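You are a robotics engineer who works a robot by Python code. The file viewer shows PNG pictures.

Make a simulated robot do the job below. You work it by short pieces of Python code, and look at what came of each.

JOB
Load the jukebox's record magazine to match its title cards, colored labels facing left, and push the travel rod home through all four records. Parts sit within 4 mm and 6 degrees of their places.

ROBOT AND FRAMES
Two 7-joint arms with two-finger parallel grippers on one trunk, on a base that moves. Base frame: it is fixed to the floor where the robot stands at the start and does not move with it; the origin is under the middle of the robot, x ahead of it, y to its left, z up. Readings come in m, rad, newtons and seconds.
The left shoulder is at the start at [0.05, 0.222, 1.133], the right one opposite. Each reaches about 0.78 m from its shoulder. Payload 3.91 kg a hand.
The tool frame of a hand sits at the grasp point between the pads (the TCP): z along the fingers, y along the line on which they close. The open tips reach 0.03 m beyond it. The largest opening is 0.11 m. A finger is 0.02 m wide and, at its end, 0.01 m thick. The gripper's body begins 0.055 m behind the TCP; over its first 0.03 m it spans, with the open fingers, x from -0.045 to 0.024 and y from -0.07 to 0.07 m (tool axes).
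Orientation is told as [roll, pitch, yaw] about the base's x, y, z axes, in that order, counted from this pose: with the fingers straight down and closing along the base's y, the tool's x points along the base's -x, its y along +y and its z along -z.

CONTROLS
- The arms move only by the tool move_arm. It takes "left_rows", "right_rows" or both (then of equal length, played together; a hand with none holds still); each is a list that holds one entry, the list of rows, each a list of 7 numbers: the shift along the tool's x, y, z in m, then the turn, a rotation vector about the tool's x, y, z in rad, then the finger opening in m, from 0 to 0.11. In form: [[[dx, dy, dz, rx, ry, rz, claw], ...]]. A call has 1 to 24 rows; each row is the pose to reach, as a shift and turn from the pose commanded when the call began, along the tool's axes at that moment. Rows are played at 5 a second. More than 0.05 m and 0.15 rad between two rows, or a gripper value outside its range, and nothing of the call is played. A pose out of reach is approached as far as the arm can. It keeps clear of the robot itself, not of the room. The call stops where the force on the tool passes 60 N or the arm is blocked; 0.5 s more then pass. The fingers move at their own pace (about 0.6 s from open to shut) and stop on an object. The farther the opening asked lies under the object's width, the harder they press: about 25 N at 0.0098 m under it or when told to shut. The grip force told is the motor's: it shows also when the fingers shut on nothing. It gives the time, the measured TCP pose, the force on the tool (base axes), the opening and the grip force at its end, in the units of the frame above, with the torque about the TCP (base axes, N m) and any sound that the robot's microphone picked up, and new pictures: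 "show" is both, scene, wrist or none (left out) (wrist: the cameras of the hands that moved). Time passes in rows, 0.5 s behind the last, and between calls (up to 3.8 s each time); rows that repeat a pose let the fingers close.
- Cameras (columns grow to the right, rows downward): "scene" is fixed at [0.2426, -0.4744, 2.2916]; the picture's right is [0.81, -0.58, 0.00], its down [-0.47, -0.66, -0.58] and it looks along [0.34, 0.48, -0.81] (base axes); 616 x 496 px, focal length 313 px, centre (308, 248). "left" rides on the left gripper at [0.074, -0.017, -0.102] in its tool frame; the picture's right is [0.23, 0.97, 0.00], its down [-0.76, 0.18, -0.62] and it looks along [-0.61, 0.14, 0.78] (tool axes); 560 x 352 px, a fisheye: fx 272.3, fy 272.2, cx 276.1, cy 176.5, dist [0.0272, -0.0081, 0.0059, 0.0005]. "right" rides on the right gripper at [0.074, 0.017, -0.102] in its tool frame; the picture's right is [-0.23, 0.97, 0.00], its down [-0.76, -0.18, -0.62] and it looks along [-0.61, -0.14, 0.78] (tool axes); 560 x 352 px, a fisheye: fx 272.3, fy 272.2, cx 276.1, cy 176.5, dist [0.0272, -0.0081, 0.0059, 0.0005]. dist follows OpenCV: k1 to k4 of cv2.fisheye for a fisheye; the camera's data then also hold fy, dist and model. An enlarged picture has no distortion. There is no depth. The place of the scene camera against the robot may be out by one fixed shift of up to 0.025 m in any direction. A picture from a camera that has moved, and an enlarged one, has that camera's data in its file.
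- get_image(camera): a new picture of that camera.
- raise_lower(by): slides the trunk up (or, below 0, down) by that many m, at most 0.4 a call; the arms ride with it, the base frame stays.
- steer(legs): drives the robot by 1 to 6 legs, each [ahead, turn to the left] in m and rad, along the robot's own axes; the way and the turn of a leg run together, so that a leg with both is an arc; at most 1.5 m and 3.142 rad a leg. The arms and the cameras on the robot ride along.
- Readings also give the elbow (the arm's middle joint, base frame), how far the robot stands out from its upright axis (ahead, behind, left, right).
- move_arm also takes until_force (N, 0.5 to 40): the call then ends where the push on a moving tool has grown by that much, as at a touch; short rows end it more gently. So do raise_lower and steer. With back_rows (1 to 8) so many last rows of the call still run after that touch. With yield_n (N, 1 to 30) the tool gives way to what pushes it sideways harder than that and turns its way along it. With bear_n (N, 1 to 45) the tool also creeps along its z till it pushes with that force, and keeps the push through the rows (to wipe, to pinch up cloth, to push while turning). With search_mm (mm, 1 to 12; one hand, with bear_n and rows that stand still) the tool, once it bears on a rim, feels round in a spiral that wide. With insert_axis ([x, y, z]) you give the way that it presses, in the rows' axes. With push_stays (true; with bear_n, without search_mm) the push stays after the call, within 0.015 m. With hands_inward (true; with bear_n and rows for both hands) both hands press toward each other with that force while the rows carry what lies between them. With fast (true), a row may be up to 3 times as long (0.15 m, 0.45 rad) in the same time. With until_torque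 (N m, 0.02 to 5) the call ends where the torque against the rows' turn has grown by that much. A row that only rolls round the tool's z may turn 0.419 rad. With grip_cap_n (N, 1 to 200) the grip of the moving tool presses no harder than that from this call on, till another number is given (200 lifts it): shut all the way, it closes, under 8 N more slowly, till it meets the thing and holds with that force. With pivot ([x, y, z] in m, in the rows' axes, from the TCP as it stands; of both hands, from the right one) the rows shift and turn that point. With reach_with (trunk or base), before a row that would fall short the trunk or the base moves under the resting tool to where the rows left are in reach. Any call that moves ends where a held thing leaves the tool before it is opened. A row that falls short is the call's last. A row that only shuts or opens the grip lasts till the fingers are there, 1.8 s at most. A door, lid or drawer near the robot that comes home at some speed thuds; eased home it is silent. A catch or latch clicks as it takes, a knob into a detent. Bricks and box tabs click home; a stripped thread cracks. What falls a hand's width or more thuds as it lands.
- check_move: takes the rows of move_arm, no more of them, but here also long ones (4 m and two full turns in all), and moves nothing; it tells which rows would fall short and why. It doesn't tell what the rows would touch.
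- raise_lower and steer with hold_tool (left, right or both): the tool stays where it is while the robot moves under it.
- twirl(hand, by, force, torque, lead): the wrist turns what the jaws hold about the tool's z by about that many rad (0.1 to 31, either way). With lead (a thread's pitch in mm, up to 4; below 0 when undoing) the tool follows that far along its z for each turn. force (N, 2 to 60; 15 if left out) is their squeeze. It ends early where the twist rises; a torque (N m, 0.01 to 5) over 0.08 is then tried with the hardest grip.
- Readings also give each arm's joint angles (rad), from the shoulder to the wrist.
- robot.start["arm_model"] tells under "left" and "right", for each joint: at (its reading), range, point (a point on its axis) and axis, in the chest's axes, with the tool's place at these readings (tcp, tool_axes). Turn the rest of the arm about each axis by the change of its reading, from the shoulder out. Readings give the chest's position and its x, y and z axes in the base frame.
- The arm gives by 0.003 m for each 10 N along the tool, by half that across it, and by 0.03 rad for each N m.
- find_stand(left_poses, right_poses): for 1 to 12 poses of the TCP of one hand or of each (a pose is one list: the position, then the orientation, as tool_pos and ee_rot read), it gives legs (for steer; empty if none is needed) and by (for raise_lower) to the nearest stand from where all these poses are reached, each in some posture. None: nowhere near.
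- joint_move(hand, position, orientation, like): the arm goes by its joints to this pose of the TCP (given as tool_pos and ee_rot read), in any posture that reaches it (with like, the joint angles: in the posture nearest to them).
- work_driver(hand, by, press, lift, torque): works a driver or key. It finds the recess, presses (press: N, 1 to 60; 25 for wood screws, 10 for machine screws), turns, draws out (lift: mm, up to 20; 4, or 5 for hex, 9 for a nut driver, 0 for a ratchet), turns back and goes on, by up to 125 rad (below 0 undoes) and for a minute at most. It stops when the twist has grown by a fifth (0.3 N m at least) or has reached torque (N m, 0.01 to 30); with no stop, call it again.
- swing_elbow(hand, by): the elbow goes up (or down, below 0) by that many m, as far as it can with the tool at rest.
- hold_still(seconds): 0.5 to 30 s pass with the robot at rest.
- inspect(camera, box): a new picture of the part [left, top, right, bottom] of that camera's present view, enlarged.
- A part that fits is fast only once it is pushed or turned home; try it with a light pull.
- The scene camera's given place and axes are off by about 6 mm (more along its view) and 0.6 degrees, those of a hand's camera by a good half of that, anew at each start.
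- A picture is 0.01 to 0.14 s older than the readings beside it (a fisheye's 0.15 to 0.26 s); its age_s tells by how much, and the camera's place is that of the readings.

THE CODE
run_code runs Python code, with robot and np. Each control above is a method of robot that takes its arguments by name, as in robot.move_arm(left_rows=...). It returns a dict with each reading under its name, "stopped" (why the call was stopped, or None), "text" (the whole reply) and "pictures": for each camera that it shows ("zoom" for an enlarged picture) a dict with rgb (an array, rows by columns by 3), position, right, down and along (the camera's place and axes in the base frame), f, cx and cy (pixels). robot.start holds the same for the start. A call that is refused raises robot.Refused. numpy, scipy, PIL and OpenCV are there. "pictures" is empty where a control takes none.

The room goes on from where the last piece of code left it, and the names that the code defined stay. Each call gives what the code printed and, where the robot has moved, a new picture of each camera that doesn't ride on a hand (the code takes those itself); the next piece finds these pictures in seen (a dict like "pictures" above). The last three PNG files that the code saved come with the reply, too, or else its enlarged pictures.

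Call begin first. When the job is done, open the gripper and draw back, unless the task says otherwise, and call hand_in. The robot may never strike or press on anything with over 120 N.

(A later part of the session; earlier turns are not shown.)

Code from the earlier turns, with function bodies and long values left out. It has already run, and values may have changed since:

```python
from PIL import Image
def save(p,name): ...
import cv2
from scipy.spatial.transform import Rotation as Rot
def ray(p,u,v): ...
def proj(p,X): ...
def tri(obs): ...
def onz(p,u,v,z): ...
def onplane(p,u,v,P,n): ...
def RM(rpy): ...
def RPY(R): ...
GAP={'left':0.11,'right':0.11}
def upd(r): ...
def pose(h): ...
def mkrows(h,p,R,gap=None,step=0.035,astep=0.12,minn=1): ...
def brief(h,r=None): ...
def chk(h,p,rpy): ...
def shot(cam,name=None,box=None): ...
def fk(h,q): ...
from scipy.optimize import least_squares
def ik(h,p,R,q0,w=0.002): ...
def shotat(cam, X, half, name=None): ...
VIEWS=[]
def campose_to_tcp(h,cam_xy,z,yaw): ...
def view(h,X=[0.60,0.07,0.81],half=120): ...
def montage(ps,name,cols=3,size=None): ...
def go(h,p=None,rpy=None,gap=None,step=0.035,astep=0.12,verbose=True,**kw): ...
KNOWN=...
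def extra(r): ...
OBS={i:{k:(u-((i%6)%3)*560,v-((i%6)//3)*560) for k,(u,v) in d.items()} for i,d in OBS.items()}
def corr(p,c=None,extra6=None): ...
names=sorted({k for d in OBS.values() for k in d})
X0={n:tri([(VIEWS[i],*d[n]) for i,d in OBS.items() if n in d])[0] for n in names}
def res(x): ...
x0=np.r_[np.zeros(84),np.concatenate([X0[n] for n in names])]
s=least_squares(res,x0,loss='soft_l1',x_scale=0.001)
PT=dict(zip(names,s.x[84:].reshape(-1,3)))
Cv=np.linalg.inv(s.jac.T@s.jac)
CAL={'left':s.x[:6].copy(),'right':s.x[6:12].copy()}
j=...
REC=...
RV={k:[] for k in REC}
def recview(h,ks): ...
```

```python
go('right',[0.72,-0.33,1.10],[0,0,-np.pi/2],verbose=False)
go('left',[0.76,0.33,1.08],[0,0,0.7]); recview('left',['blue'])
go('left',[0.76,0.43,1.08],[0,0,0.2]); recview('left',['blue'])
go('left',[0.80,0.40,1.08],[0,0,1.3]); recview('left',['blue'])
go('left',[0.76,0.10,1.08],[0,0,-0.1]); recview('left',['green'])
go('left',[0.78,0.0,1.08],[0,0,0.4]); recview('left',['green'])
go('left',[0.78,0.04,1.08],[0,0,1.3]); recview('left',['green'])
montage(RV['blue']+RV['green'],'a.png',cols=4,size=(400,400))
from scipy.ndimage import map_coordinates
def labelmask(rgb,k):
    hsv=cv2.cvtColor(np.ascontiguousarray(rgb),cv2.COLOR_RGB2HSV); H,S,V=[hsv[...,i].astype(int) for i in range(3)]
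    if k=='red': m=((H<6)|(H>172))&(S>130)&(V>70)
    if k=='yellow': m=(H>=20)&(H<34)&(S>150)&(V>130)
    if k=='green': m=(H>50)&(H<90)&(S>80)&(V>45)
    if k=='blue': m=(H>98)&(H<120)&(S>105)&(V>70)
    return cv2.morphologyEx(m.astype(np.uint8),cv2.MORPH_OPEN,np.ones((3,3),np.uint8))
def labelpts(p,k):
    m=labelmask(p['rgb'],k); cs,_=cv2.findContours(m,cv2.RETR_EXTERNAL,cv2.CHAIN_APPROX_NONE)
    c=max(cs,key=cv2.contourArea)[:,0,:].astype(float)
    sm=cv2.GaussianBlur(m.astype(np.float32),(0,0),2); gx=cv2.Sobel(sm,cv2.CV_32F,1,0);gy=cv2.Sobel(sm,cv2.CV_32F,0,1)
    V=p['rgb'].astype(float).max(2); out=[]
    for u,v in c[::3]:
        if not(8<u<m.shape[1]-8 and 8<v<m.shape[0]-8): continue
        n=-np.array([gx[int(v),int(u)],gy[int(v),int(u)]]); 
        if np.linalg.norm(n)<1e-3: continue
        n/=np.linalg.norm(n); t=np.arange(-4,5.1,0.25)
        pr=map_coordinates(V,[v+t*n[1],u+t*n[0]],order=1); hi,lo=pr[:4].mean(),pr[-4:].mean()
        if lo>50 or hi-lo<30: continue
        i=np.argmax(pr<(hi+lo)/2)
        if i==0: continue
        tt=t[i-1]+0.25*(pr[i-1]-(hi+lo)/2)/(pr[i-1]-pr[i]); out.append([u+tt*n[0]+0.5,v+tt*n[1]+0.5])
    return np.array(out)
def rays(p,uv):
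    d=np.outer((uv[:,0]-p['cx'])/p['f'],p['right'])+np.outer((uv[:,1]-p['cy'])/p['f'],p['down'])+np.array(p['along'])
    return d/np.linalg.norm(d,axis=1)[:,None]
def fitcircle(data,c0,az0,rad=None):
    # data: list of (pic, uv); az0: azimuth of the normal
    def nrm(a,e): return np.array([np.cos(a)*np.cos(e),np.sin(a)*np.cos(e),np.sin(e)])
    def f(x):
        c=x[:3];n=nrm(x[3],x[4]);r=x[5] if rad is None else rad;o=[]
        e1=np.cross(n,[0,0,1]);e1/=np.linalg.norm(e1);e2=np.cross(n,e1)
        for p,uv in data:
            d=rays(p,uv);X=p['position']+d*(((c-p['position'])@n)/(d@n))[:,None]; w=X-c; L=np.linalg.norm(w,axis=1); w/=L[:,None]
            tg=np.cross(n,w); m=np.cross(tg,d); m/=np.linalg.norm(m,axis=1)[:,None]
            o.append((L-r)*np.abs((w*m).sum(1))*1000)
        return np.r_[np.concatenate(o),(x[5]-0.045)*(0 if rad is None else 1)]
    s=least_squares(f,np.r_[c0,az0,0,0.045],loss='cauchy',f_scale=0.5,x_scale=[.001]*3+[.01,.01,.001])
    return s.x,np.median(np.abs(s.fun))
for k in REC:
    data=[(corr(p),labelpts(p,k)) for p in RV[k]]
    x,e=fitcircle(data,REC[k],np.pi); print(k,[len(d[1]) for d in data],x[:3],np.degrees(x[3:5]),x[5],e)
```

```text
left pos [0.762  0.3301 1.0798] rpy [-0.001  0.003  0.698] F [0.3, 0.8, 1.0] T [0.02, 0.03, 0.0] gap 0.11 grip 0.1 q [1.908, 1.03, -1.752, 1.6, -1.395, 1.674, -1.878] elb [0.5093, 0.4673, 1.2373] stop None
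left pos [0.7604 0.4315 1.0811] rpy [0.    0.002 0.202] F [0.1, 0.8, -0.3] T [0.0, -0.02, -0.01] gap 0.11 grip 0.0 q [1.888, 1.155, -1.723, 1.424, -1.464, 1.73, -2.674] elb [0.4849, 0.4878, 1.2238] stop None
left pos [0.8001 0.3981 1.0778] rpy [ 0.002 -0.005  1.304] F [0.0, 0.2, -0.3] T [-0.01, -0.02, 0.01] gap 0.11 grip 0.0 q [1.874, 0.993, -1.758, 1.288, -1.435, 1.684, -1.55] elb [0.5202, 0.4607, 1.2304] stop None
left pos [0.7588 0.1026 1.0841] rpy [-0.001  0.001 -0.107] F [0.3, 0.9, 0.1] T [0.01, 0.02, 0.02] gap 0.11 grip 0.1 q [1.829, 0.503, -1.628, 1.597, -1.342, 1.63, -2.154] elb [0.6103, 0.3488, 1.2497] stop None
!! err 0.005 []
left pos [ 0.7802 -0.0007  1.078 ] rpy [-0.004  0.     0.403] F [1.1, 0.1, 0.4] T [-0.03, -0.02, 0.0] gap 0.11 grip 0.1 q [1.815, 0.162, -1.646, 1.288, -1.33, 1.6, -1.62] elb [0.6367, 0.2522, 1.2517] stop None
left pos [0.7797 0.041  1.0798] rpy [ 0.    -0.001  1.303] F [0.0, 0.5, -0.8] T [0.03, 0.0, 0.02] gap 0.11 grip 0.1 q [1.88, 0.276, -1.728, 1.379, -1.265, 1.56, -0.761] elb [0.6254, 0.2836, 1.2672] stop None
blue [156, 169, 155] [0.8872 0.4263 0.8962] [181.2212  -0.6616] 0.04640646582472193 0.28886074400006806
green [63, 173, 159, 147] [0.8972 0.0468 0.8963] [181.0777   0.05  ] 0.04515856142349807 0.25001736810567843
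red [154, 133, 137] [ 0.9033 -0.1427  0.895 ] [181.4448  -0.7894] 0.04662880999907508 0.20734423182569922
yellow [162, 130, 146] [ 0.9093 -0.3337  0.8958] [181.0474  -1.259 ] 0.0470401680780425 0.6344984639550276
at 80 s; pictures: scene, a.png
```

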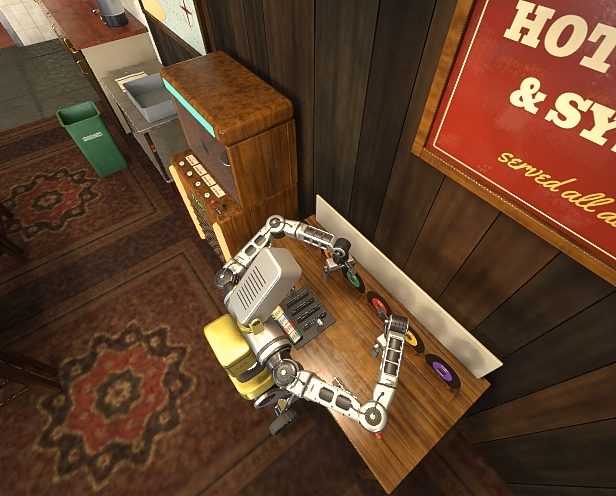

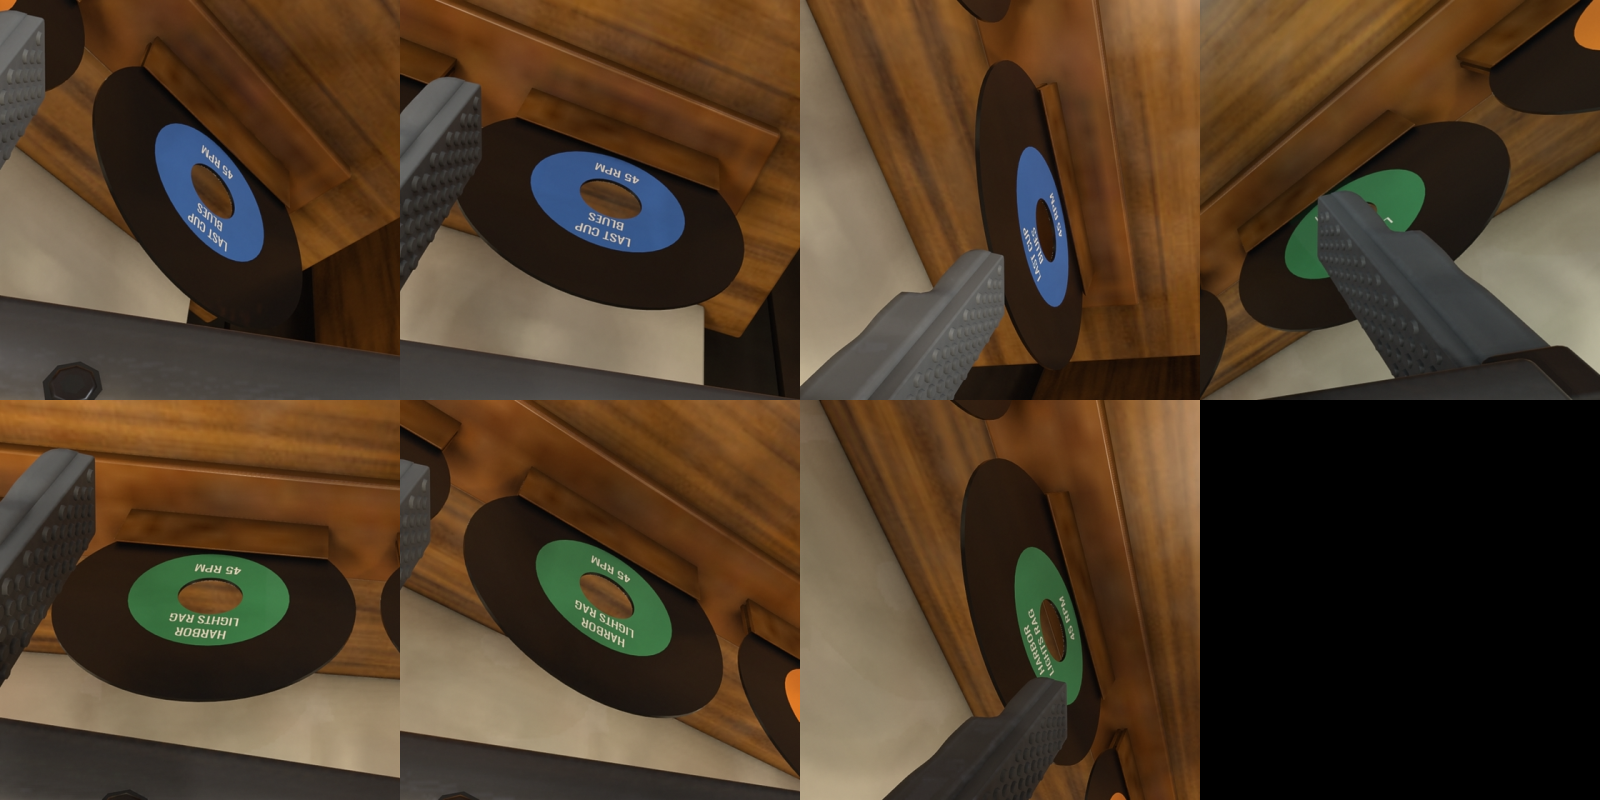

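```python
REC={'blue':np.array([0.8880,0.4263,0.896]),'green':np.array([0.8985,0.0468,0.896]),'red':np.array([0.9042,-0.1427,0.896]),'yellow':np.array([0.9095,-0.3337,0.896])}
YAW=np.radians(1.5)
def fine(h,p,rpy,tol=0.0006,atol=0.003,n=3,**kw):
    for i in range(n):
        p0,Rc=pose(h)
        if np.linalg.norm(p0-p)<tol and np.linalg.norm(Rot.from_matrix(Rc.T@RM(rpy)).as_rotvec())<atol: break
        r=go(h,p,rpy,verbose=False,**kw)
        if r['stopped']: break
    brief(h)
def overlay(p,polys,name=None,col=(0,255,255)):
    im=np.ascontiguousarray(p['rgb']).copy(); q=corr(p) if p.get('cam') in CAL else p
    for P in polys:
        for u,v in proj(q,np.array(P)):
            if abs(u)<5000 and abs(v)<5000: cv2.circle(im,(int(round(u-0.5)),int(round(v-0.5))),1,col,-1)
    if name: Image.fromarray(im).save(name)
    return im
def circle(c,az,r,n=48):
    t=np.linspace(0,2*np.pi,n,endpoint=False); e1=np.array([-np.sin(az),np.cos(az),0])
    return np.array(c)+r*(np.outer(np.cos(t),e1)+np.outer(np.sin(t),[0,0,1]))
k='green';h='left'
tgt=REC[k]+[0,0,0.15]; rp=[0,0,np.pi/2+YAW]
go(h,tgt,rp,gap=0.03); fine(h,tgt,rp)
z=shotat(h,REC[k]+[0,0,0.075],110); overlay(z,[circle(REC[k],YAW,0.0875)],'a.png'); shot(h,'b.png');
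```

```text
left pos [0.8981 0.0466 1.0466] rpy [ 0.006 -0.001  1.599] F [-0.1, 0.6, 0.2] T [0.01, 0.01, -0.02] gap 0.0301 grip 0.0 q [1.712, -0.115, -1.777, 0.4, -1.311, 1.62, -1.035] elb [0.6386, 0.1675, 1.2165] stop None
left pos [0.8982 0.0474 1.0459] rpy [ 0.004 -0.002  1.603] F [-1.1, -0.9, 0.3] T [-0.02, 0.05, 0.01] gap 0.0301 grip 0.1 q [1.717, -0.091, -1.775, 0.449, -1.311, 1.613, -1.012] elb [0.638, 0.1722, 1.2193] stop None
at 83 s; pictures: scene, a.png, b.png
```

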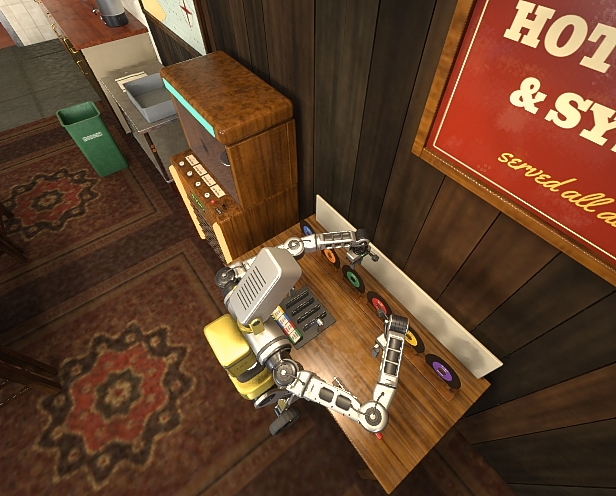

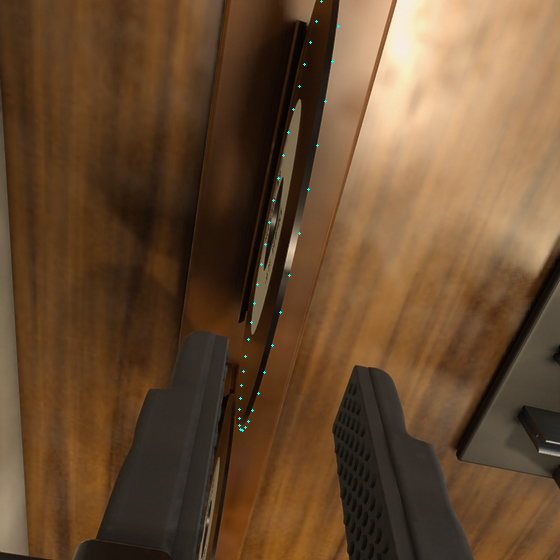

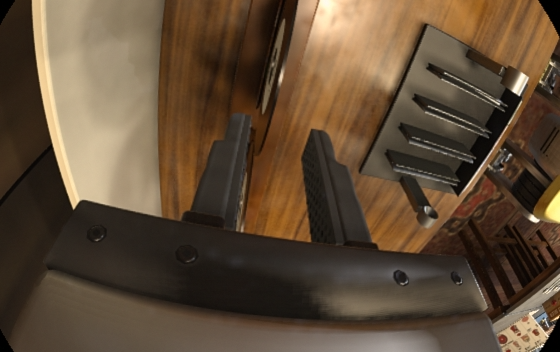

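```python
REC['green'][0]=0.8995
tgt=REC[k]+[0,0,0.0815]
go(h,tgt,rp,step=0.02,until_force=6); fine(h,tgt,rp)
z=shotat(h,REC[k]+[0,0,0.06],110); overlay(z,[circle(REC[k],YAW,0.0875)],'a.png')
def grip(h,g,n=3,**kw):
    GAP[h]=g
    r=upd(robot.move_arm(**{h+'_rows':[[[0,0,0,0,0,0,g]]*n]},**kw)); brief(h); print(extra(r)); return r
grip(h,0.012)
z=shotat(h,REC[k]+[0,0,0.06],80); overlay(z,[circle(REC[k],YAW,0.0875)],'b.png');
```

```text
left pos [0.8993 0.0483 0.9762] rpy [0.002 0.001 1.592] F [0.2, 0.1, 0.4] T [0.05, 0.0, 0.0] gap 0.0301 grip 0.0 q [1.599, -0.077, -1.803, 0.476, -1.349, 1.489, -1.009] elb [0.6435, 0.1813, 1.1858] stop None
left pos [0.8994 0.0459 0.9774] rpy [-0.001  0.002  1.604] F [-1.0, 0.4, -0.4] T [0.01, 0.0, 0.0] gap 0.0301 grip 0.0 q [1.602, -0.079, -1.801, 0.482, -1.347, 1.491, -0.993] elb [0.6477, 0.1804, 1.1881] stop None
left pos [0.8995 0.0461 0.9773] rpy [-0.001  0.002  1.597] F [-0.5, -0.2, -0.5] T [0.01, 0.01, 0.0] gap 0.0123 grip 0.0 q [1.602, -0.079, -1.801, 0.482, -1.349, 1.491, -0.998] elb [0.6444, 0.1794, 1.184] stop None
[]
at 89 s; pictures: scene, a.png, b.png
```

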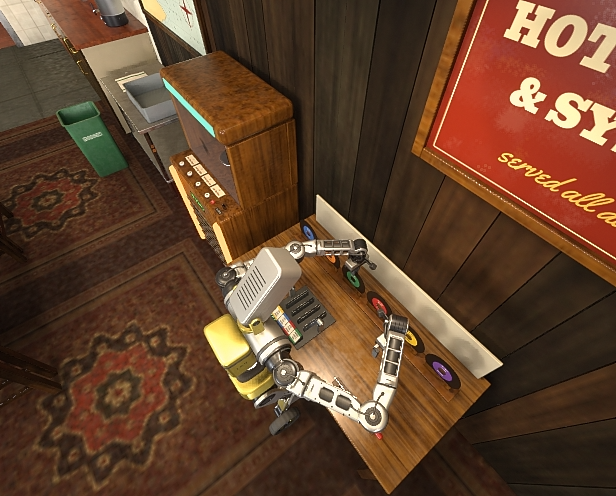

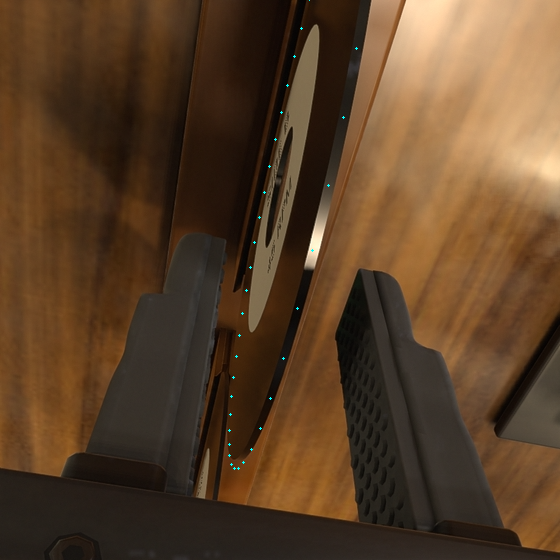

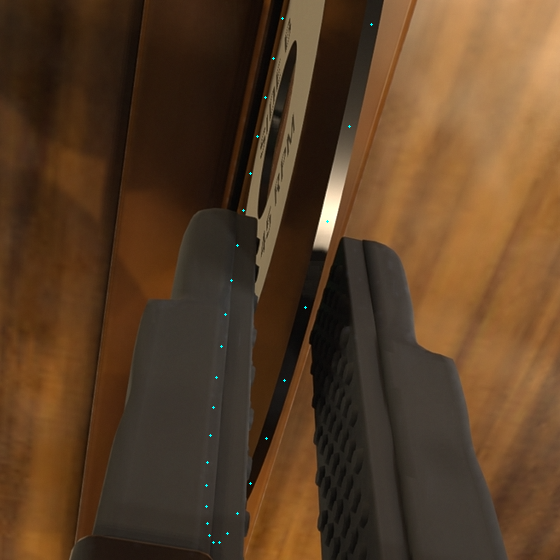

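```python
grip(h,0.0,n=5,grip_cap_n=20)
p0=pose(h)[0]
go(h,p0+[0,0,0.02],rp,step=0.005,until_force=8)
go(h,p0+[0,0,0.07],rp,step=0.0125,until_force=8)
shot(h,'a.png'); shot('scene','b.png',[310,230,390,310]);
```

```text
left pos [0.8997 0.046  0.9773] rpy [-0.003  0.002  1.597] F [0.6, -0.5, 0.3] T [-0.01, -0.04, 0.04] gap 0.0012 grip 23.4 q [1.602, -0.077, -1.801, 0.483, -1.349, 1.489, -0.997] elb [0.6444, 0.1794, 1.184] stop None
[]
left pos [0.9004 0.0473 0.9968] rpy [-0.001  0.002  1.597] F [-0.5, 0.4, -0.3] T [-0.02, -0.05, -0.01] gap 0.0012 grip 22.8 q [1.635, -0.077, -1.791, 0.48, -1.34, 1.524, -0.998] elb [0.6438, 0.1789, 1.1957] stop None
left pos [0.9    0.0446 1.0477] rpy [ 0.005 -0.003  1.596] F [0.6, 0.6, -0.1] T [0.0, 0.0, -0.03] gap 0.0012 grip 23.3 q [1.712, -0.131, -1.766, 0.374, -1.321, 1.63, -1.047] elb [0.6389, 0.1645, 1.2178] stop None
at 95 s; pictures: scene, a.png, b.png
```

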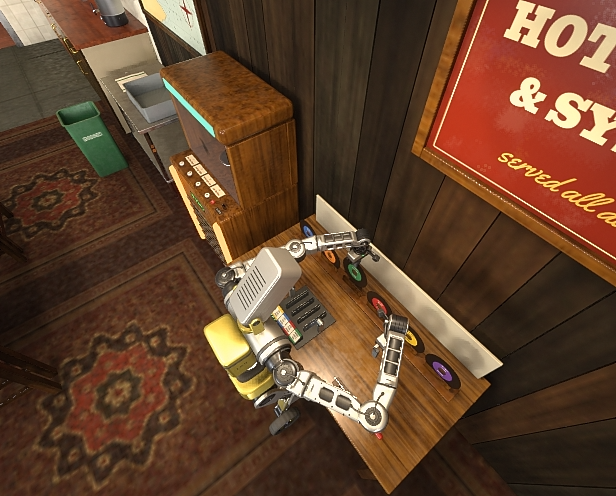

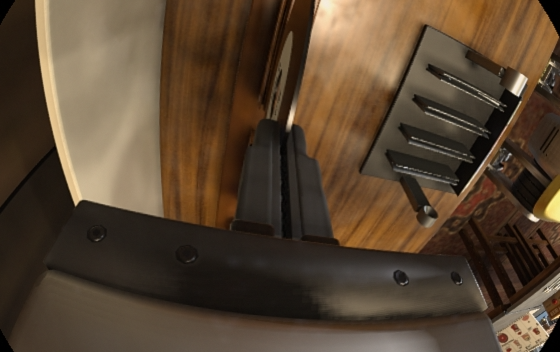

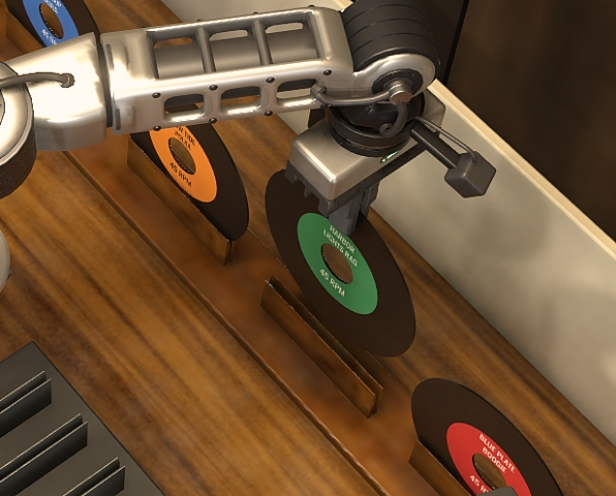

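```python
SLOT={'green':np.array([0.6223,-0.0007,0.844]),'red':np.array([0.6210,0.0490,0.844]),'blue':np.array([0.6197,0.0988,0.844]),'yellow':np.array([0.6184,0.1486,0.844])}
go(h,[0.83,0.045,1.065],rp,step=0.025)
go(h,[0.76,0.03,1.09],rp,step=0.025)
rq=[0,0,YAW]
go(h,[0.66,0.0,1.09],rq,step=0.025,astep=0.1)
tgt=np.r_[SLOT[k][:2],1.035]
go(h,[tgt[0],tgt[1],1.07],rq,step=0.02)
go(h,tgt,rq,step=0.015,until_force=5); fine(h,tgt,rq)
def slotlines(k):
    c=SLOT[k]; e=np.array([np.cos(YAW),np.sin(YAW),0]); n=np.array([-e[1],e[0],0])
    return [np.array([c+t*e+sg*0.0045*n for t in np.linspace(-0.069,0.069,15)]) for sg in (-1,1)]
def heldcircle(h,dz=0.084):
    p,R=pose(h); t=np.linspace(0,2*np.pi,60,endpoint=False)
    return p+R[:,2]*dz+0.0875*(np.outer(np.cos(t),R[:,0])+np.outer(np.sin(t),R[:,2]))
z=shotat(h,SLOT[k]+[0,0,0.03],90); overlay(z,slotlines(k)+[heldcircle(h)],'a.png')
z=shotat(h,SLOT[k]+[-0.02,0,0.0],50); save(z,'b.png')
shot('right','c.png');
```

```text
left pos [0.8294 0.0472 1.0647] rpy [-0.001  0.002  1.597] F [-0.5, -0.1, 0.5] T [0.02, 0.03, 0.04] gap 0.0012 grip 23.6 q [1.833, 0.194, -1.772, 1.121, -1.276, 1.55, -0.644] elb [0.6343, 0.2571, 1.2558] stop None
left pos [0.7606 0.0277 1.0914] rpy [0.    0.004 1.599] F [-0.4, 0.0, -0.3] T [0.02, -0.02, -0.02] gap 0.0012 grip 23.2 q [1.916, 0.272, -1.723, 1.445, -1.232, 1.557, -0.398] elb [0.6236, 0.2832, 1.2764] stop None
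left pos [ 0.6586 -0.0006  1.0882] rpy [ 0.004 -0.005  0.023] F [-0.3, -0.2, 0.1] T [0.02, -0.02, 0.0] gap 0.0012 grip 23.6 q [1.873, 0.281, -1.562, 1.808, -1.271, 1.597, -1.588] elb [0.6271, 0.2858, 1.266] stop None
left pos [ 0.6235 -0.0001  1.07  ] rpy [0.004 0.006 0.025] F [-0.1, -0.3, -0.1] T [-0.04, 0.01, 0.0] gap 0.0012 grip 22.7 q [1.852, 0.286, -1.569, 1.941, -1.285, 1.552, -1.466] elb [0.6283, 0.2872, 1.2617] stop None
left pos [ 0.6217 -0.0003  1.0359] rpy [0.    0.001 0.028] F [0.1, 0.6, -0.2] T [-0.04, 0.01, 0.01] gap 0.0012 grip 22.9 q [1.792, 0.286, -1.625, 1.979, -1.37, 1.494, -1.433] elb [0.6342, 0.2858, 1.2432] stop None
left pos [ 0.6238 -0.0012  1.0344] rpy [0.    0.004 0.02 ] F [0.1, -0.5, -1.4] T [0.01, 0.01, 0.02] gap 0.0012 grip 23.7 q [1.789, 0.284, -1.627, 1.97, -1.374, 1.494, -1.449] elb [0.6308, 0.2871, 1.2453] stop None
at 105 s; pictures: scene, a.png, b.png, c.png
```

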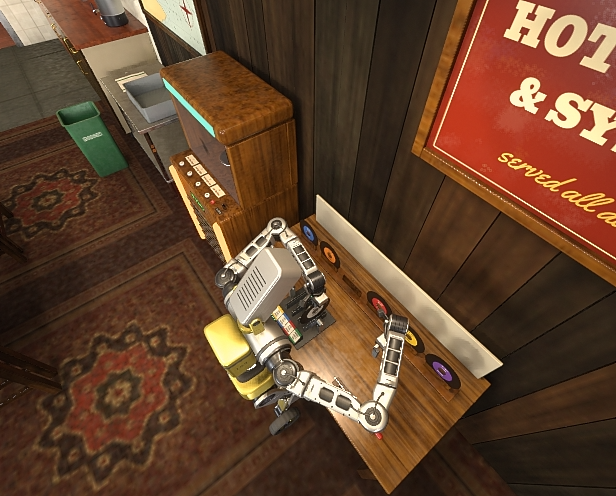

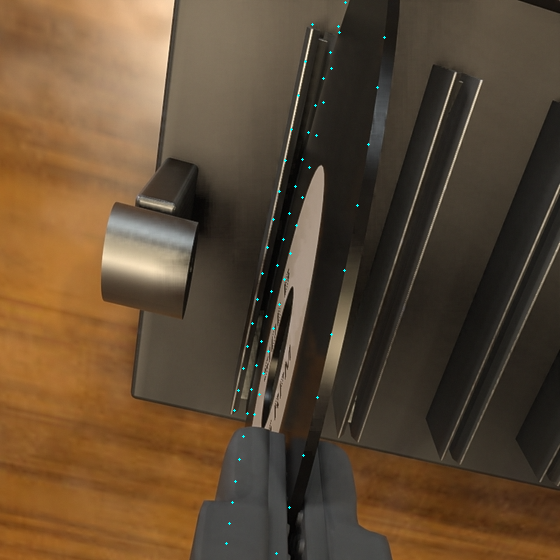

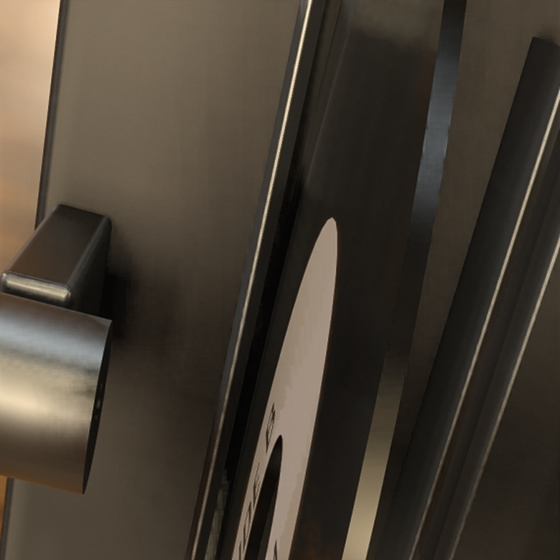

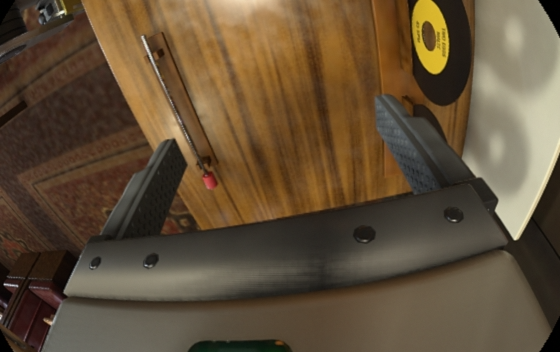

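```python
def rel(h,d,n,gap=None,rv=(0,0,0),**kw):
    # shift d in base axes, in n rows
    p,R=pose(h); dd=R.T@np.array(d,float); rr=R.T@np.array(rv,float)
    if gap is not None: GAP[h]=gap
    rows=[[*map(float,dd*(i+1)/n),*map(float,rr*(i+1)/n),GAP[h]] for i in range(n)]
    r=upd(robot.move_arm(**{h+'_rows':[rows]},**kw)); brief(h)
    if extra(r): print(extra(r))
    return r
r=rel(h,[-0.002,0,-0.022],6,until_force=3)
z=shotat(h,SLOT[k]+[0,0,0.03],90); overlay(z,slotlines(k),'a.png')
if not r['stopped']: r=rel(h,[0,0,-0.03],10,until_force=3)
z=shotat(h,SLOT[k]+[0,0,0.03],90); overlay(z,slotlines(k),'b.png');
```

```text
left pos [ 0.621  -0.0013  1.0116] rpy [-0.002  0.004  0.02 ] F [0.5, -0.3, 0.1] T [-0.04, -0.04, 0.04] gap 0.0012 grip 23.7 q [1.758, 0.283, -1.679, 1.986, -1.426, 1.447, -1.436] elb [0.6349, 0.2839, 1.2337] stop None
left pos [ 0.62   -0.0002  0.9836] rpy [ 0.003 -0.003  0.022] F [0.7, -1.5, -0.5] T [-0.19, -0.01, 0.08] gap 0.0012 grip 23.2 q [1.709, 0.274, -1.731, 1.995, -1.503, 1.407, -1.412] elb [0.6392, 0.2841, 1.2173] stop None
at 109 s; pictures: scene, a.png, b.png
```

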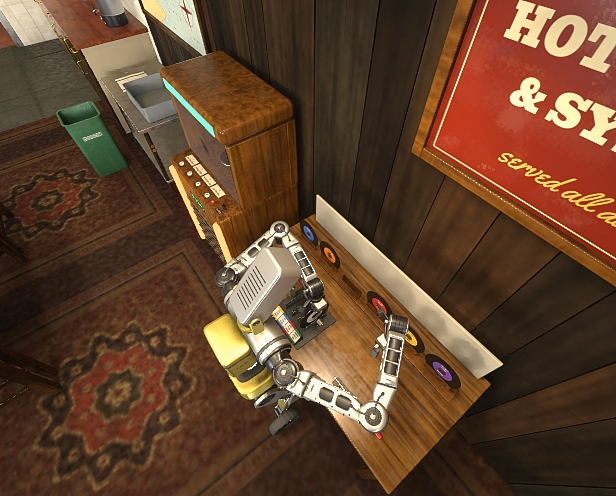

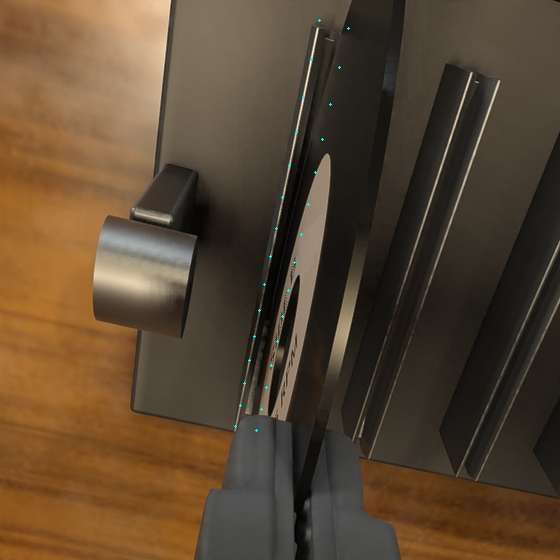

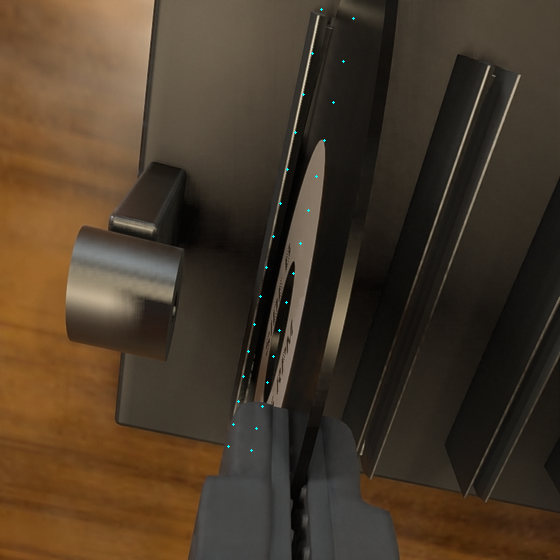

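```python
r=rel(h,[0.0015,-0.001,0],2)
r=rel(h,[0,0,-0.016],12,until_force=2.5)
r=upd(robot.hold_still(seconds=0.6)); brief(h)
```

```text
left pos [ 0.6225 -0.0013  0.9815] rpy [0.005 0.    0.025] F [-0.5, -0.9, -0.6] T [-0.11, 0.07, 0.03] gap 0.0012 grip 23.2 q [1.705, 0.267, -1.733, 1.981, -1.499, 1.408, -1.421] elb [0.6381, 0.2839, 1.2182] stop None
left pos [ 0.6216 -0.0024  0.9775] rpy [0.005 0.    0.023] F [0.4, -0.1, 0.7] T [-0.08, 0.04, 0.0] gap 0.0012 grip 22.8 q [1.696, 0.264, -1.742, 1.979, -1.511, 1.403, -1.419] elb [0.6397, 0.2809, 1.2175] stop stopped in row 6 (left hand): the force on the tool changed by as much as was asked; the commanded pose now lies on the row's line, as far along as the tool got
["stopped in row 6 (left hand): the force on the tool changed by as much as was asked; the commanded pose now lies on the row's line, as far along as the tool got"]
left pos [ 0.6228 -0.0015  0.9784] rpy [0.002 0.003 0.024] F [-0.8, -0.8, 0.8] T [-0.06, 0.04, 0.0] gap 0.0012 grip 23.4 q [1.695, 0.271, -1.74, 1.979, -1.511, 1.4, -1.424] elb [0.6396, 0.2825, 1.2132] stop None
at 112 s; pictures: scene
```

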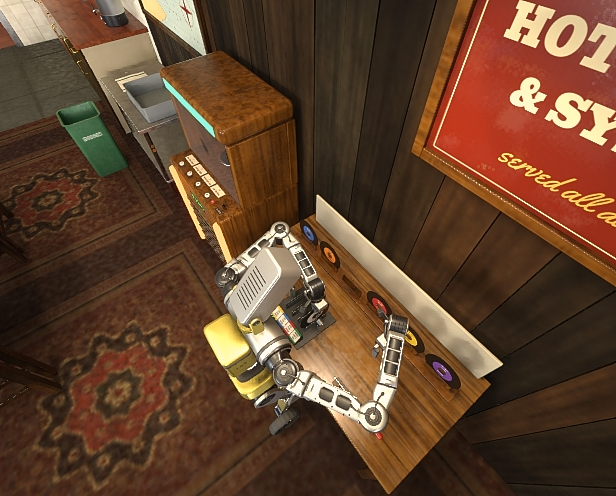

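```python
grip(h,0.02,n=3)
r=rel(h,[0,0,0.06],5,until_force=4)
go(h,[0.62,0.13,1.08],[0,0,0.0],gap=0.02)
upd(robot.hold_still(seconds=0.5))
G=[shotat(h,[0.622,0,0.893],90)]
go(h,[0.66,0.17,1.08],[0,0,0.4],gap=0.02); G.append(shotat(h,[0.622,0,0.893],90))
montage(G,'a.png',cols=2)
data=[(corr(p),labelpts(p,k)) for p in G]
x,e=fitcircle(data,np.array([0.622,0,0.893]),np.pi/2,0.046); print(k,[len(d[1]) for d in data],x[:3],np.degrees(x[3:5]),x[5],e)
```

```text
left pos [ 0.6228 -0.0014  0.9784] rpy [0.002 0.003 0.024] F [-0.1, -0.3, 0.8] T [0.04, 0.01, 0.02] gap 0.0194 grip 0.0 q [1.695, 0.271, -1.74, 1.979, -1.511, 1.4, -1.424] elb [0.6396, 0.2825, 1.2132] stop None
[]
left pos [ 0.6219 -0.001   1.0368] rpy [0.002 0.003 0.024] F [-0.1, -0.2, 0.3] T [0.01, 0.0, -0.01] gap 0.0194 grip 0.0 q [1.791, 0.281, -1.625, 1.97, -1.37, 1.497, -1.442] elb [0.633, 0.2849, 1.2429] stop None
left pos [0.6186 0.1301 1.081 ] rpy [ 0.    -0.005  0.001] F [0.4, -0.8, 0.5] T [0.0, 0.04, -0.02] gap 0.0194 grip 0.0 q [1.869, 0.764, -1.552, 2.211, -1.269, 1.62, -1.686] elb [0.5663, 0.4137, 1.2508] stop None
left pos [0.6626 0.1697 1.0802] rpy [0.    0.003 0.398] F [-0.3, -0.5, -0.4] T [0.03, -0.01, -0.01] gap 0.0194 grip 0.0 q [1.888, 0.855, -1.618, 2.08, -1.292, 1.637, -1.513] elb [0.5479, 0.4342, 1.2456] stop None
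green [135, 139] [ 0.6334 -0.0082  0.8699] [93.1303  2.7171] 0.045 0.36115779933892556
at 119 s; pictures: scene, a.png
```

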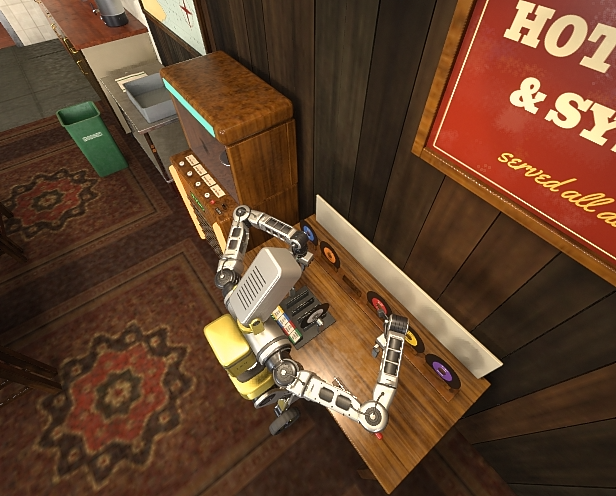

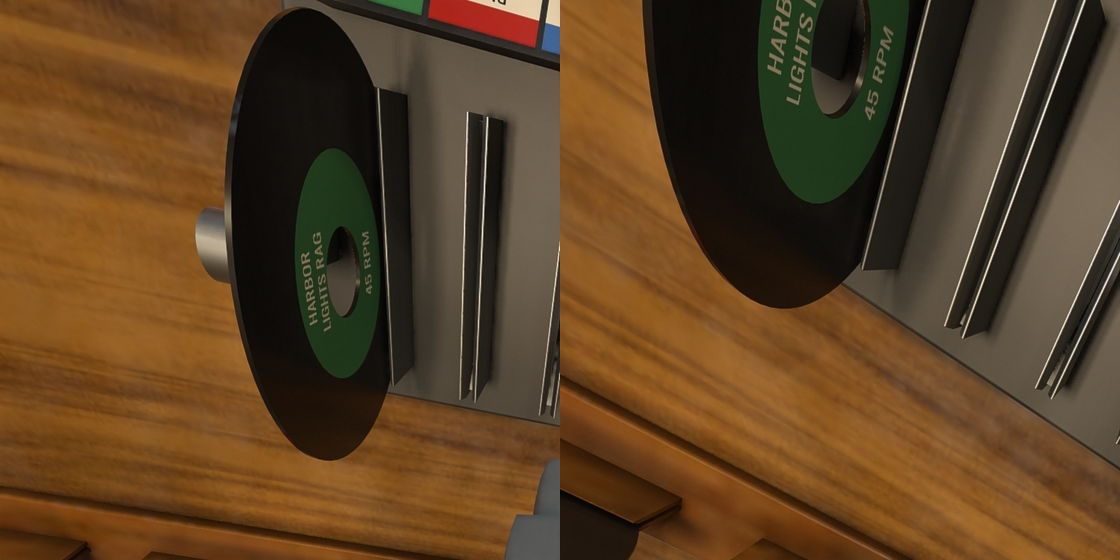

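```python
ims=[]
for p in G:
    im=overlay(p,[circle([0.6223,-0.0007,0.893],YAW+np.pi/2,0.0875),circle([0.6223,0.0005,0.893],YAW+np.pi/2,0.046),circle([0.6223,0.0005,0.893],YAW+np.pi/2,0.019,24)]+slotlines('red'))
    for u,v in labelpts(p,k): cv2.circle(im,(int(u),int(v)),1,(255,0,0),-1)
    ims.append(im)
montage(ims,'a.png',cols=2)
for p in G: print(p['position'],p['f'],p['cx'],p['cy'],p['age_s'])
```

```text
[0.5456 0.1137 1.1844] 544.3 616.7 583.4 0.225
[0.6019 0.1259 1.1841] 556.1 615.8 699.4 0.193
at 119 s; pictures: a.png
```

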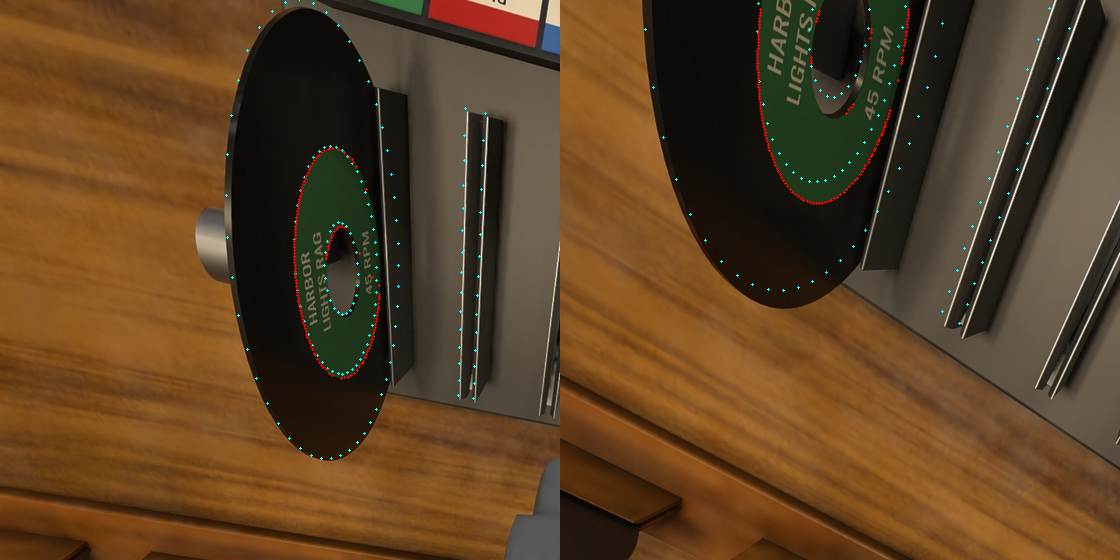

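```python
def settle(t=0.6): return upd(robot.hold_still(seconds=t))
def fine(h,p,rpy,tol=0.001,atol=0.006,n=2,**kw):
    settle()
    for i in range(n):
        p0,Rc=pose(h)
        if np.linalg.norm(p0-p)<tol and np.linalg.norm(Rot.from_matrix(Rc.T@RM(rpy)).as_rotvec())<atol: break
        r=go(h,p,rpy,verbose=False,**kw); settle()
        if r['stopped']: break
    brief(h)
for kk in REC: REC[kk][2]=0.894
k='blue';h='left'; rp=[0,0,np.pi/2+YAW]; REC[k][0]=0.8888
go(h,[0.80,0.36,1.07],rp,gap=0.03)
tgt=REC[k]+[0,0,0.15]
go(h,tgt,rp,step=0.025); fine(h,tgt,rp)
z=shotat(h,REC[k]+[0,0,0.075],110); overlay(z,[circle(REC[k],YAW,0.0875)],'a.png')
tgt=REC[k]+[0,0,0.0835]
go(h,tgt,rp,step=0.015,until_force=5); fine(h,tgt,rp)
z=shotat(h,REC[k]+[0,0,0.06],100); overlay(z,[circle(REC[k],YAW,0.0875)],'b.png');
```

```text
left pos [0.7986 0.3594 1.0686] rpy [-0.004  0.001  1.604] F [0.1, -0.9, -1.1] T [0.0, -0.02, -0.01] gap 0.0293 grip 0.2 q [1.827, 0.972, -1.709, 1.389, -1.445, 1.665, -1.124] elb [0.5283, 0.4579, 1.2288] stop None
left pos [0.8881 0.4269 1.0454] rpy [-0.005 -0.004  1.59 ] F [-0.1, 0.2, -0.6] T [0.01, 0.02, -0.01] gap 0.0293 grip 0.0 q [1.696, 0.588, -1.705, 0.468, -1.468, 1.632, -1.676] elb [0.6042, 0.3689, 1.215] stop None
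left pos [0.8895 0.4269 1.0438] rpy [ 0.007 -0.002  1.602] F [-0.2, 0.1, 0.7] T [-0.01, -0.01, 0.02] gap 0.0293 grip 0.1 q [1.691, 0.564, -1.707, 0.419, -1.466, 1.642, -1.688] elb [0.607, 0.3615, 1.2123] stop None
left pos [0.8888 0.4244 0.9773] rpy [0.003 0.002 1.601] F [0.1, 0.4, 0.3] T [0.03, -0.02, -0.01] gap 0.0293 grip 0.1 q [1.569, 0.593, -1.695, 0.476, -1.457, 1.515, -1.662] elb [0.6055, 0.3715, 1.179] stop None
left pos [0.8878 0.4258 0.9784] rpy [0.001 0.003 1.593] F [0.1, -0.2, -0.3] T [-0.02, 0.0, 0.01] gap 0.0293 grip 0.1 q [1.571, 0.606, -1.695, 0.499, -1.459, 1.513, -1.66] elb [0.6043, 0.3771, 1.1795] stop None
at 132 s; pictures: scene, a.png, b.png
```

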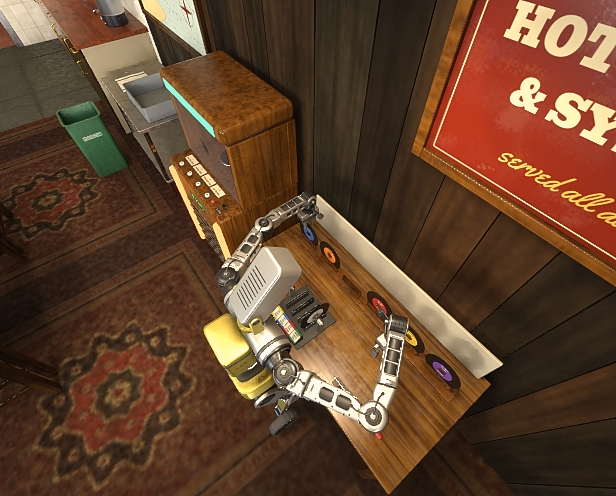

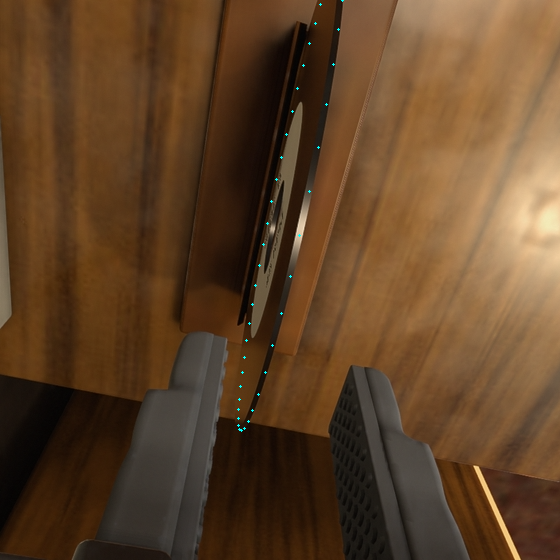

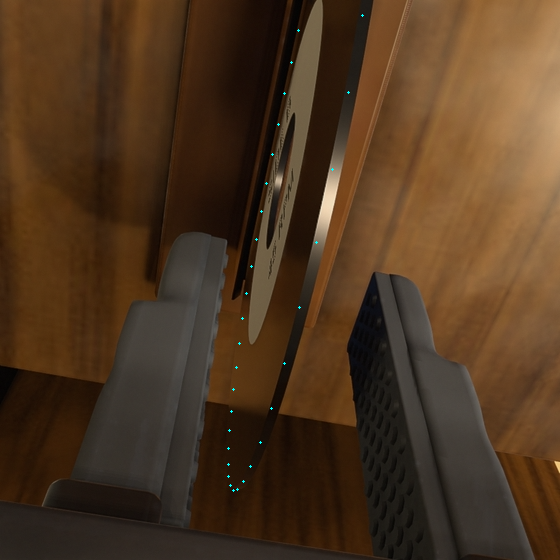

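```python
grip(h,0.010,n=2); grip(h,0.0,n=5,grip_cap_n=20)
GP=pose(h)[0].copy()
rel(h,[0,0,0.02],4,until_force=6)
rel(h,[0,0,0.045],5,until_force=6)
shot('scene','c.png',[270,185,350,265])
go(h,[0.82,0.39,1.07],rp,step=0.025)
go(h,[0.76,0.30,1.095],rp,step=0.025)
rq=[0,0,YAW]
go(h,[0.72,0.18,1.10],rq,step=0.025,astep=0.1)
go(h,[0.66,0.105,1.095],rq,step=0.025)
tgt=np.r_[SLOT[k][:2]+[0,-0.0007],1.035]
go(h,[tgt[0],tgt[1],1.075],rq,step=0.02)
go(h,tgt,rq,step=0.015,until_force=5); fine(h,tgt,rq)
z=shotat(h,SLOT[k]+[0,0,0.03],90); overlay(z,slotlines(k)+[heldcircle(h)],'a.png');
```

```text
left pos [0.8879 0.4257 0.9784] rpy [0.001 0.003 1.593] F [-0.6, 0.3, -0.2] T [-0.04, -0.04, -0.01] gap 0.0102 grip 0.2 q [1.571, 0.606, -1.695, 0.499, -1.459, 1.513, -1.66] elb [0.6043, 0.3771, 1.1795] stop None
[]
left pos [0.8876 0.4264 0.9764] rpy [-0.002  0.003  1.594] F [1.4, -0.6, -0.4] T [-0.01, -0.17, 0.06] gap 0.0017 grip 25.4 q [1.573, 0.609, -1.695, 0.504, -1.459, 1.51, -1.656] elb [0.6049, 0.3765, 1.1819] stop None
[]
left pos [0.8894 0.425  0.9963] rpy [-0.001  0.002  1.593] F [0.8, -0.4, -0.7] T [-0.01, -0.09, 0.02] gap 0.0017 grip 24.7 q [1.607, 0.6, -1.693, 0.49, -1.463, 1.55, -1.662] elb [0.6055, 0.3747, 1.1904] stop None
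left pos [0.8885 0.4254 1.0424] rpy [0.001 0.002 1.591] F [-0.5, -0.6, -0.5] T [-0.01, 0.01, -0.01] gap 0.0017 grip 25.6 q [1.686, 0.576, -1.693, 0.443, -1.473, 1.635, -1.684] elb [0.6087, 0.3685, 1.2096] stop None
left pos [0.8207 0.3899 1.0693] rpy [ 0.    -0.001  1.601] F [0.6, -0.5, -0.2] T [0.01, -0.01, 0.01] gap 0.0017 grip 25.1 q [1.831, 0.918, -1.738, 1.194, -1.44, 1.663, -1.274] elb [0.5384, 0.4453, 1.2329] stop None
left pos [0.7584 0.3014 1.0969] rpy [ 0.    -0.002  1.601] F [0.4, -0.2, -1.2] T [0.01, 0.02, -0.01] gap 0.0017 grip 25.0 q [1.897, 0.983, -1.681, 1.639, -1.382, 1.721, -0.883] elb [0.5191, 0.4573, 1.2397] stop None
left pos [0.7214 0.1791 1.099 ] rpy [-0.001  0.001  0.02 ] F [0.3, -0.7, -0.8] T [0.03, 0.01, 0.0] gap 0.0017 grip 25.1 q [1.843, 0.784, -1.569, 1.826, -1.332, 1.709, -2.061] elb [0.5634, 0.4196, 1.2454] stop None
left pos [0.6591 0.1044 1.0956] rpy [ 0.002 -0.001  0.03 ] F [0.5, 0.8, -0.4] T [0.04, -0.04, 0.0] gap 0.0017 grip 25.0 q [1.887, 0.637, -1.562, 2.011, -1.258, 1.641, -1.724] elb [0.5869, 0.3861, 1.2603] stop None
left pos [0.6185 0.0973 1.0729] rpy [0.    0.    0.023] F [0.6, -0.3, -0.6] T [0.02, -0.04, -0.01] gap 0.0017 grip 25.4 q [1.859, 0.644, -1.566, 2.171, -1.279, 1.588, -1.59] elb [0.5863, 0.3834, 1.2542] stop None
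left pos [0.6202 0.0987 1.0351] rpy [0.    0.    0.023] F [0.0, 0.3, -0.5] T [0.0, 0.01, -0.02] gap 0.0017 grip 25.2 q [1.81, 0.648, -1.642, 2.197, -1.374, 1.518, -1.58] elb [0.5907, 0.3864, 1.2363] stop None
left pos [0.6203 0.0986 1.0351] rpy [0.    0.    0.023] F [-0.5, 0.3, 0.7] T [0.02, 0.01, -0.01] gap 0.0017 grip 25.2 q [1.81, 0.648, -1.642, 2.197, -1.374, 1.518, -1.58] elb [0.5907, 0.3864, 1.2363] stop None
at 149 s; pictures: scene, c.png, a.png
```

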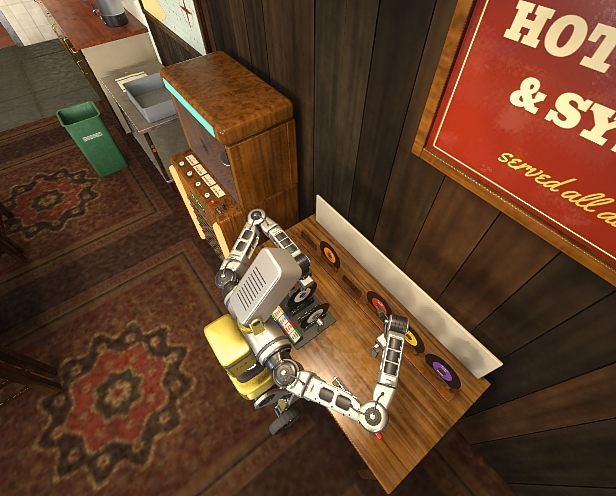

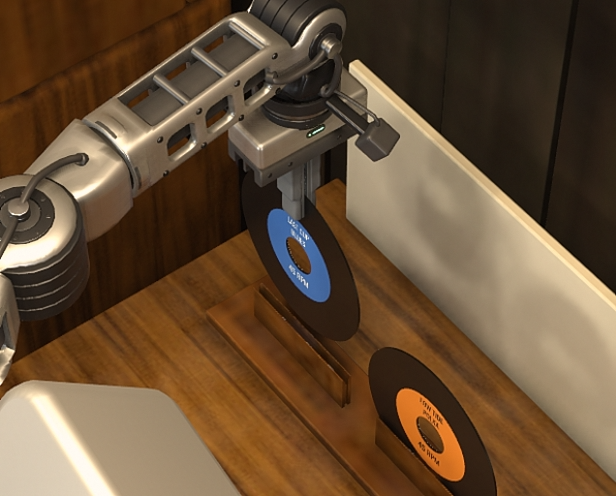

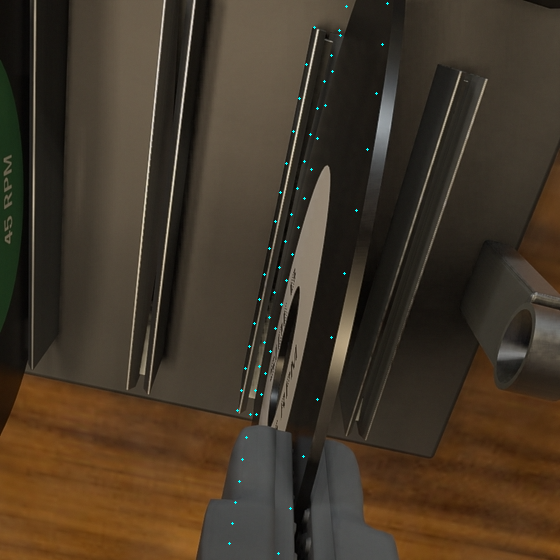

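```python
r=rel(h,[0,-0.001,-0.022],6,until_force=3)
if not r['stopped']: r=rel(h,[0,0,-0.028],10,until_force=3)
settle(); brief(h)
z=shotat(h,SLOT[k]+[0,0,0.03],90); overlay(z,slotlines(k),'b.png');
```

```text
left pos [0.6209 0.0982 1.015 ] rpy [0.    0.    0.023] F [-1.0, -0.4, -0.4] T [0.03, 0.01, 0.0] gap 0.0017 grip 25.1 q [1.765, 0.642, -1.677, 2.203, -1.438, 1.489, -1.573] elb [0.5984, 0.3827, 1.223] stop None
left pos [0.621  0.0978 0.9875] rpy [0.    0.    0.023] F [-0.1, 0.1, -0.6] T [-0.02, 0.02, 0.02] gap 0.0017 grip 24.8 q [1.709, 0.637, -1.719, 2.206, -1.52, 1.452, -1.562] elb [0.5956, 0.3838, 1.2104] stop None
left pos [0.6209 0.0978 0.9874] rpy [0.    0.    0.023] F [0.0, -0.6, -0.4] T [0.0, 0.02, -0.04] gap 0.0017 grip 24.8 q [1.709, 0.637, -1.719, 2.206, -1.52, 1.452, -1.56] elb [0.5956, 0.3838, 1.2104] stop None
at 153 s; pictures: scene, b.png
```

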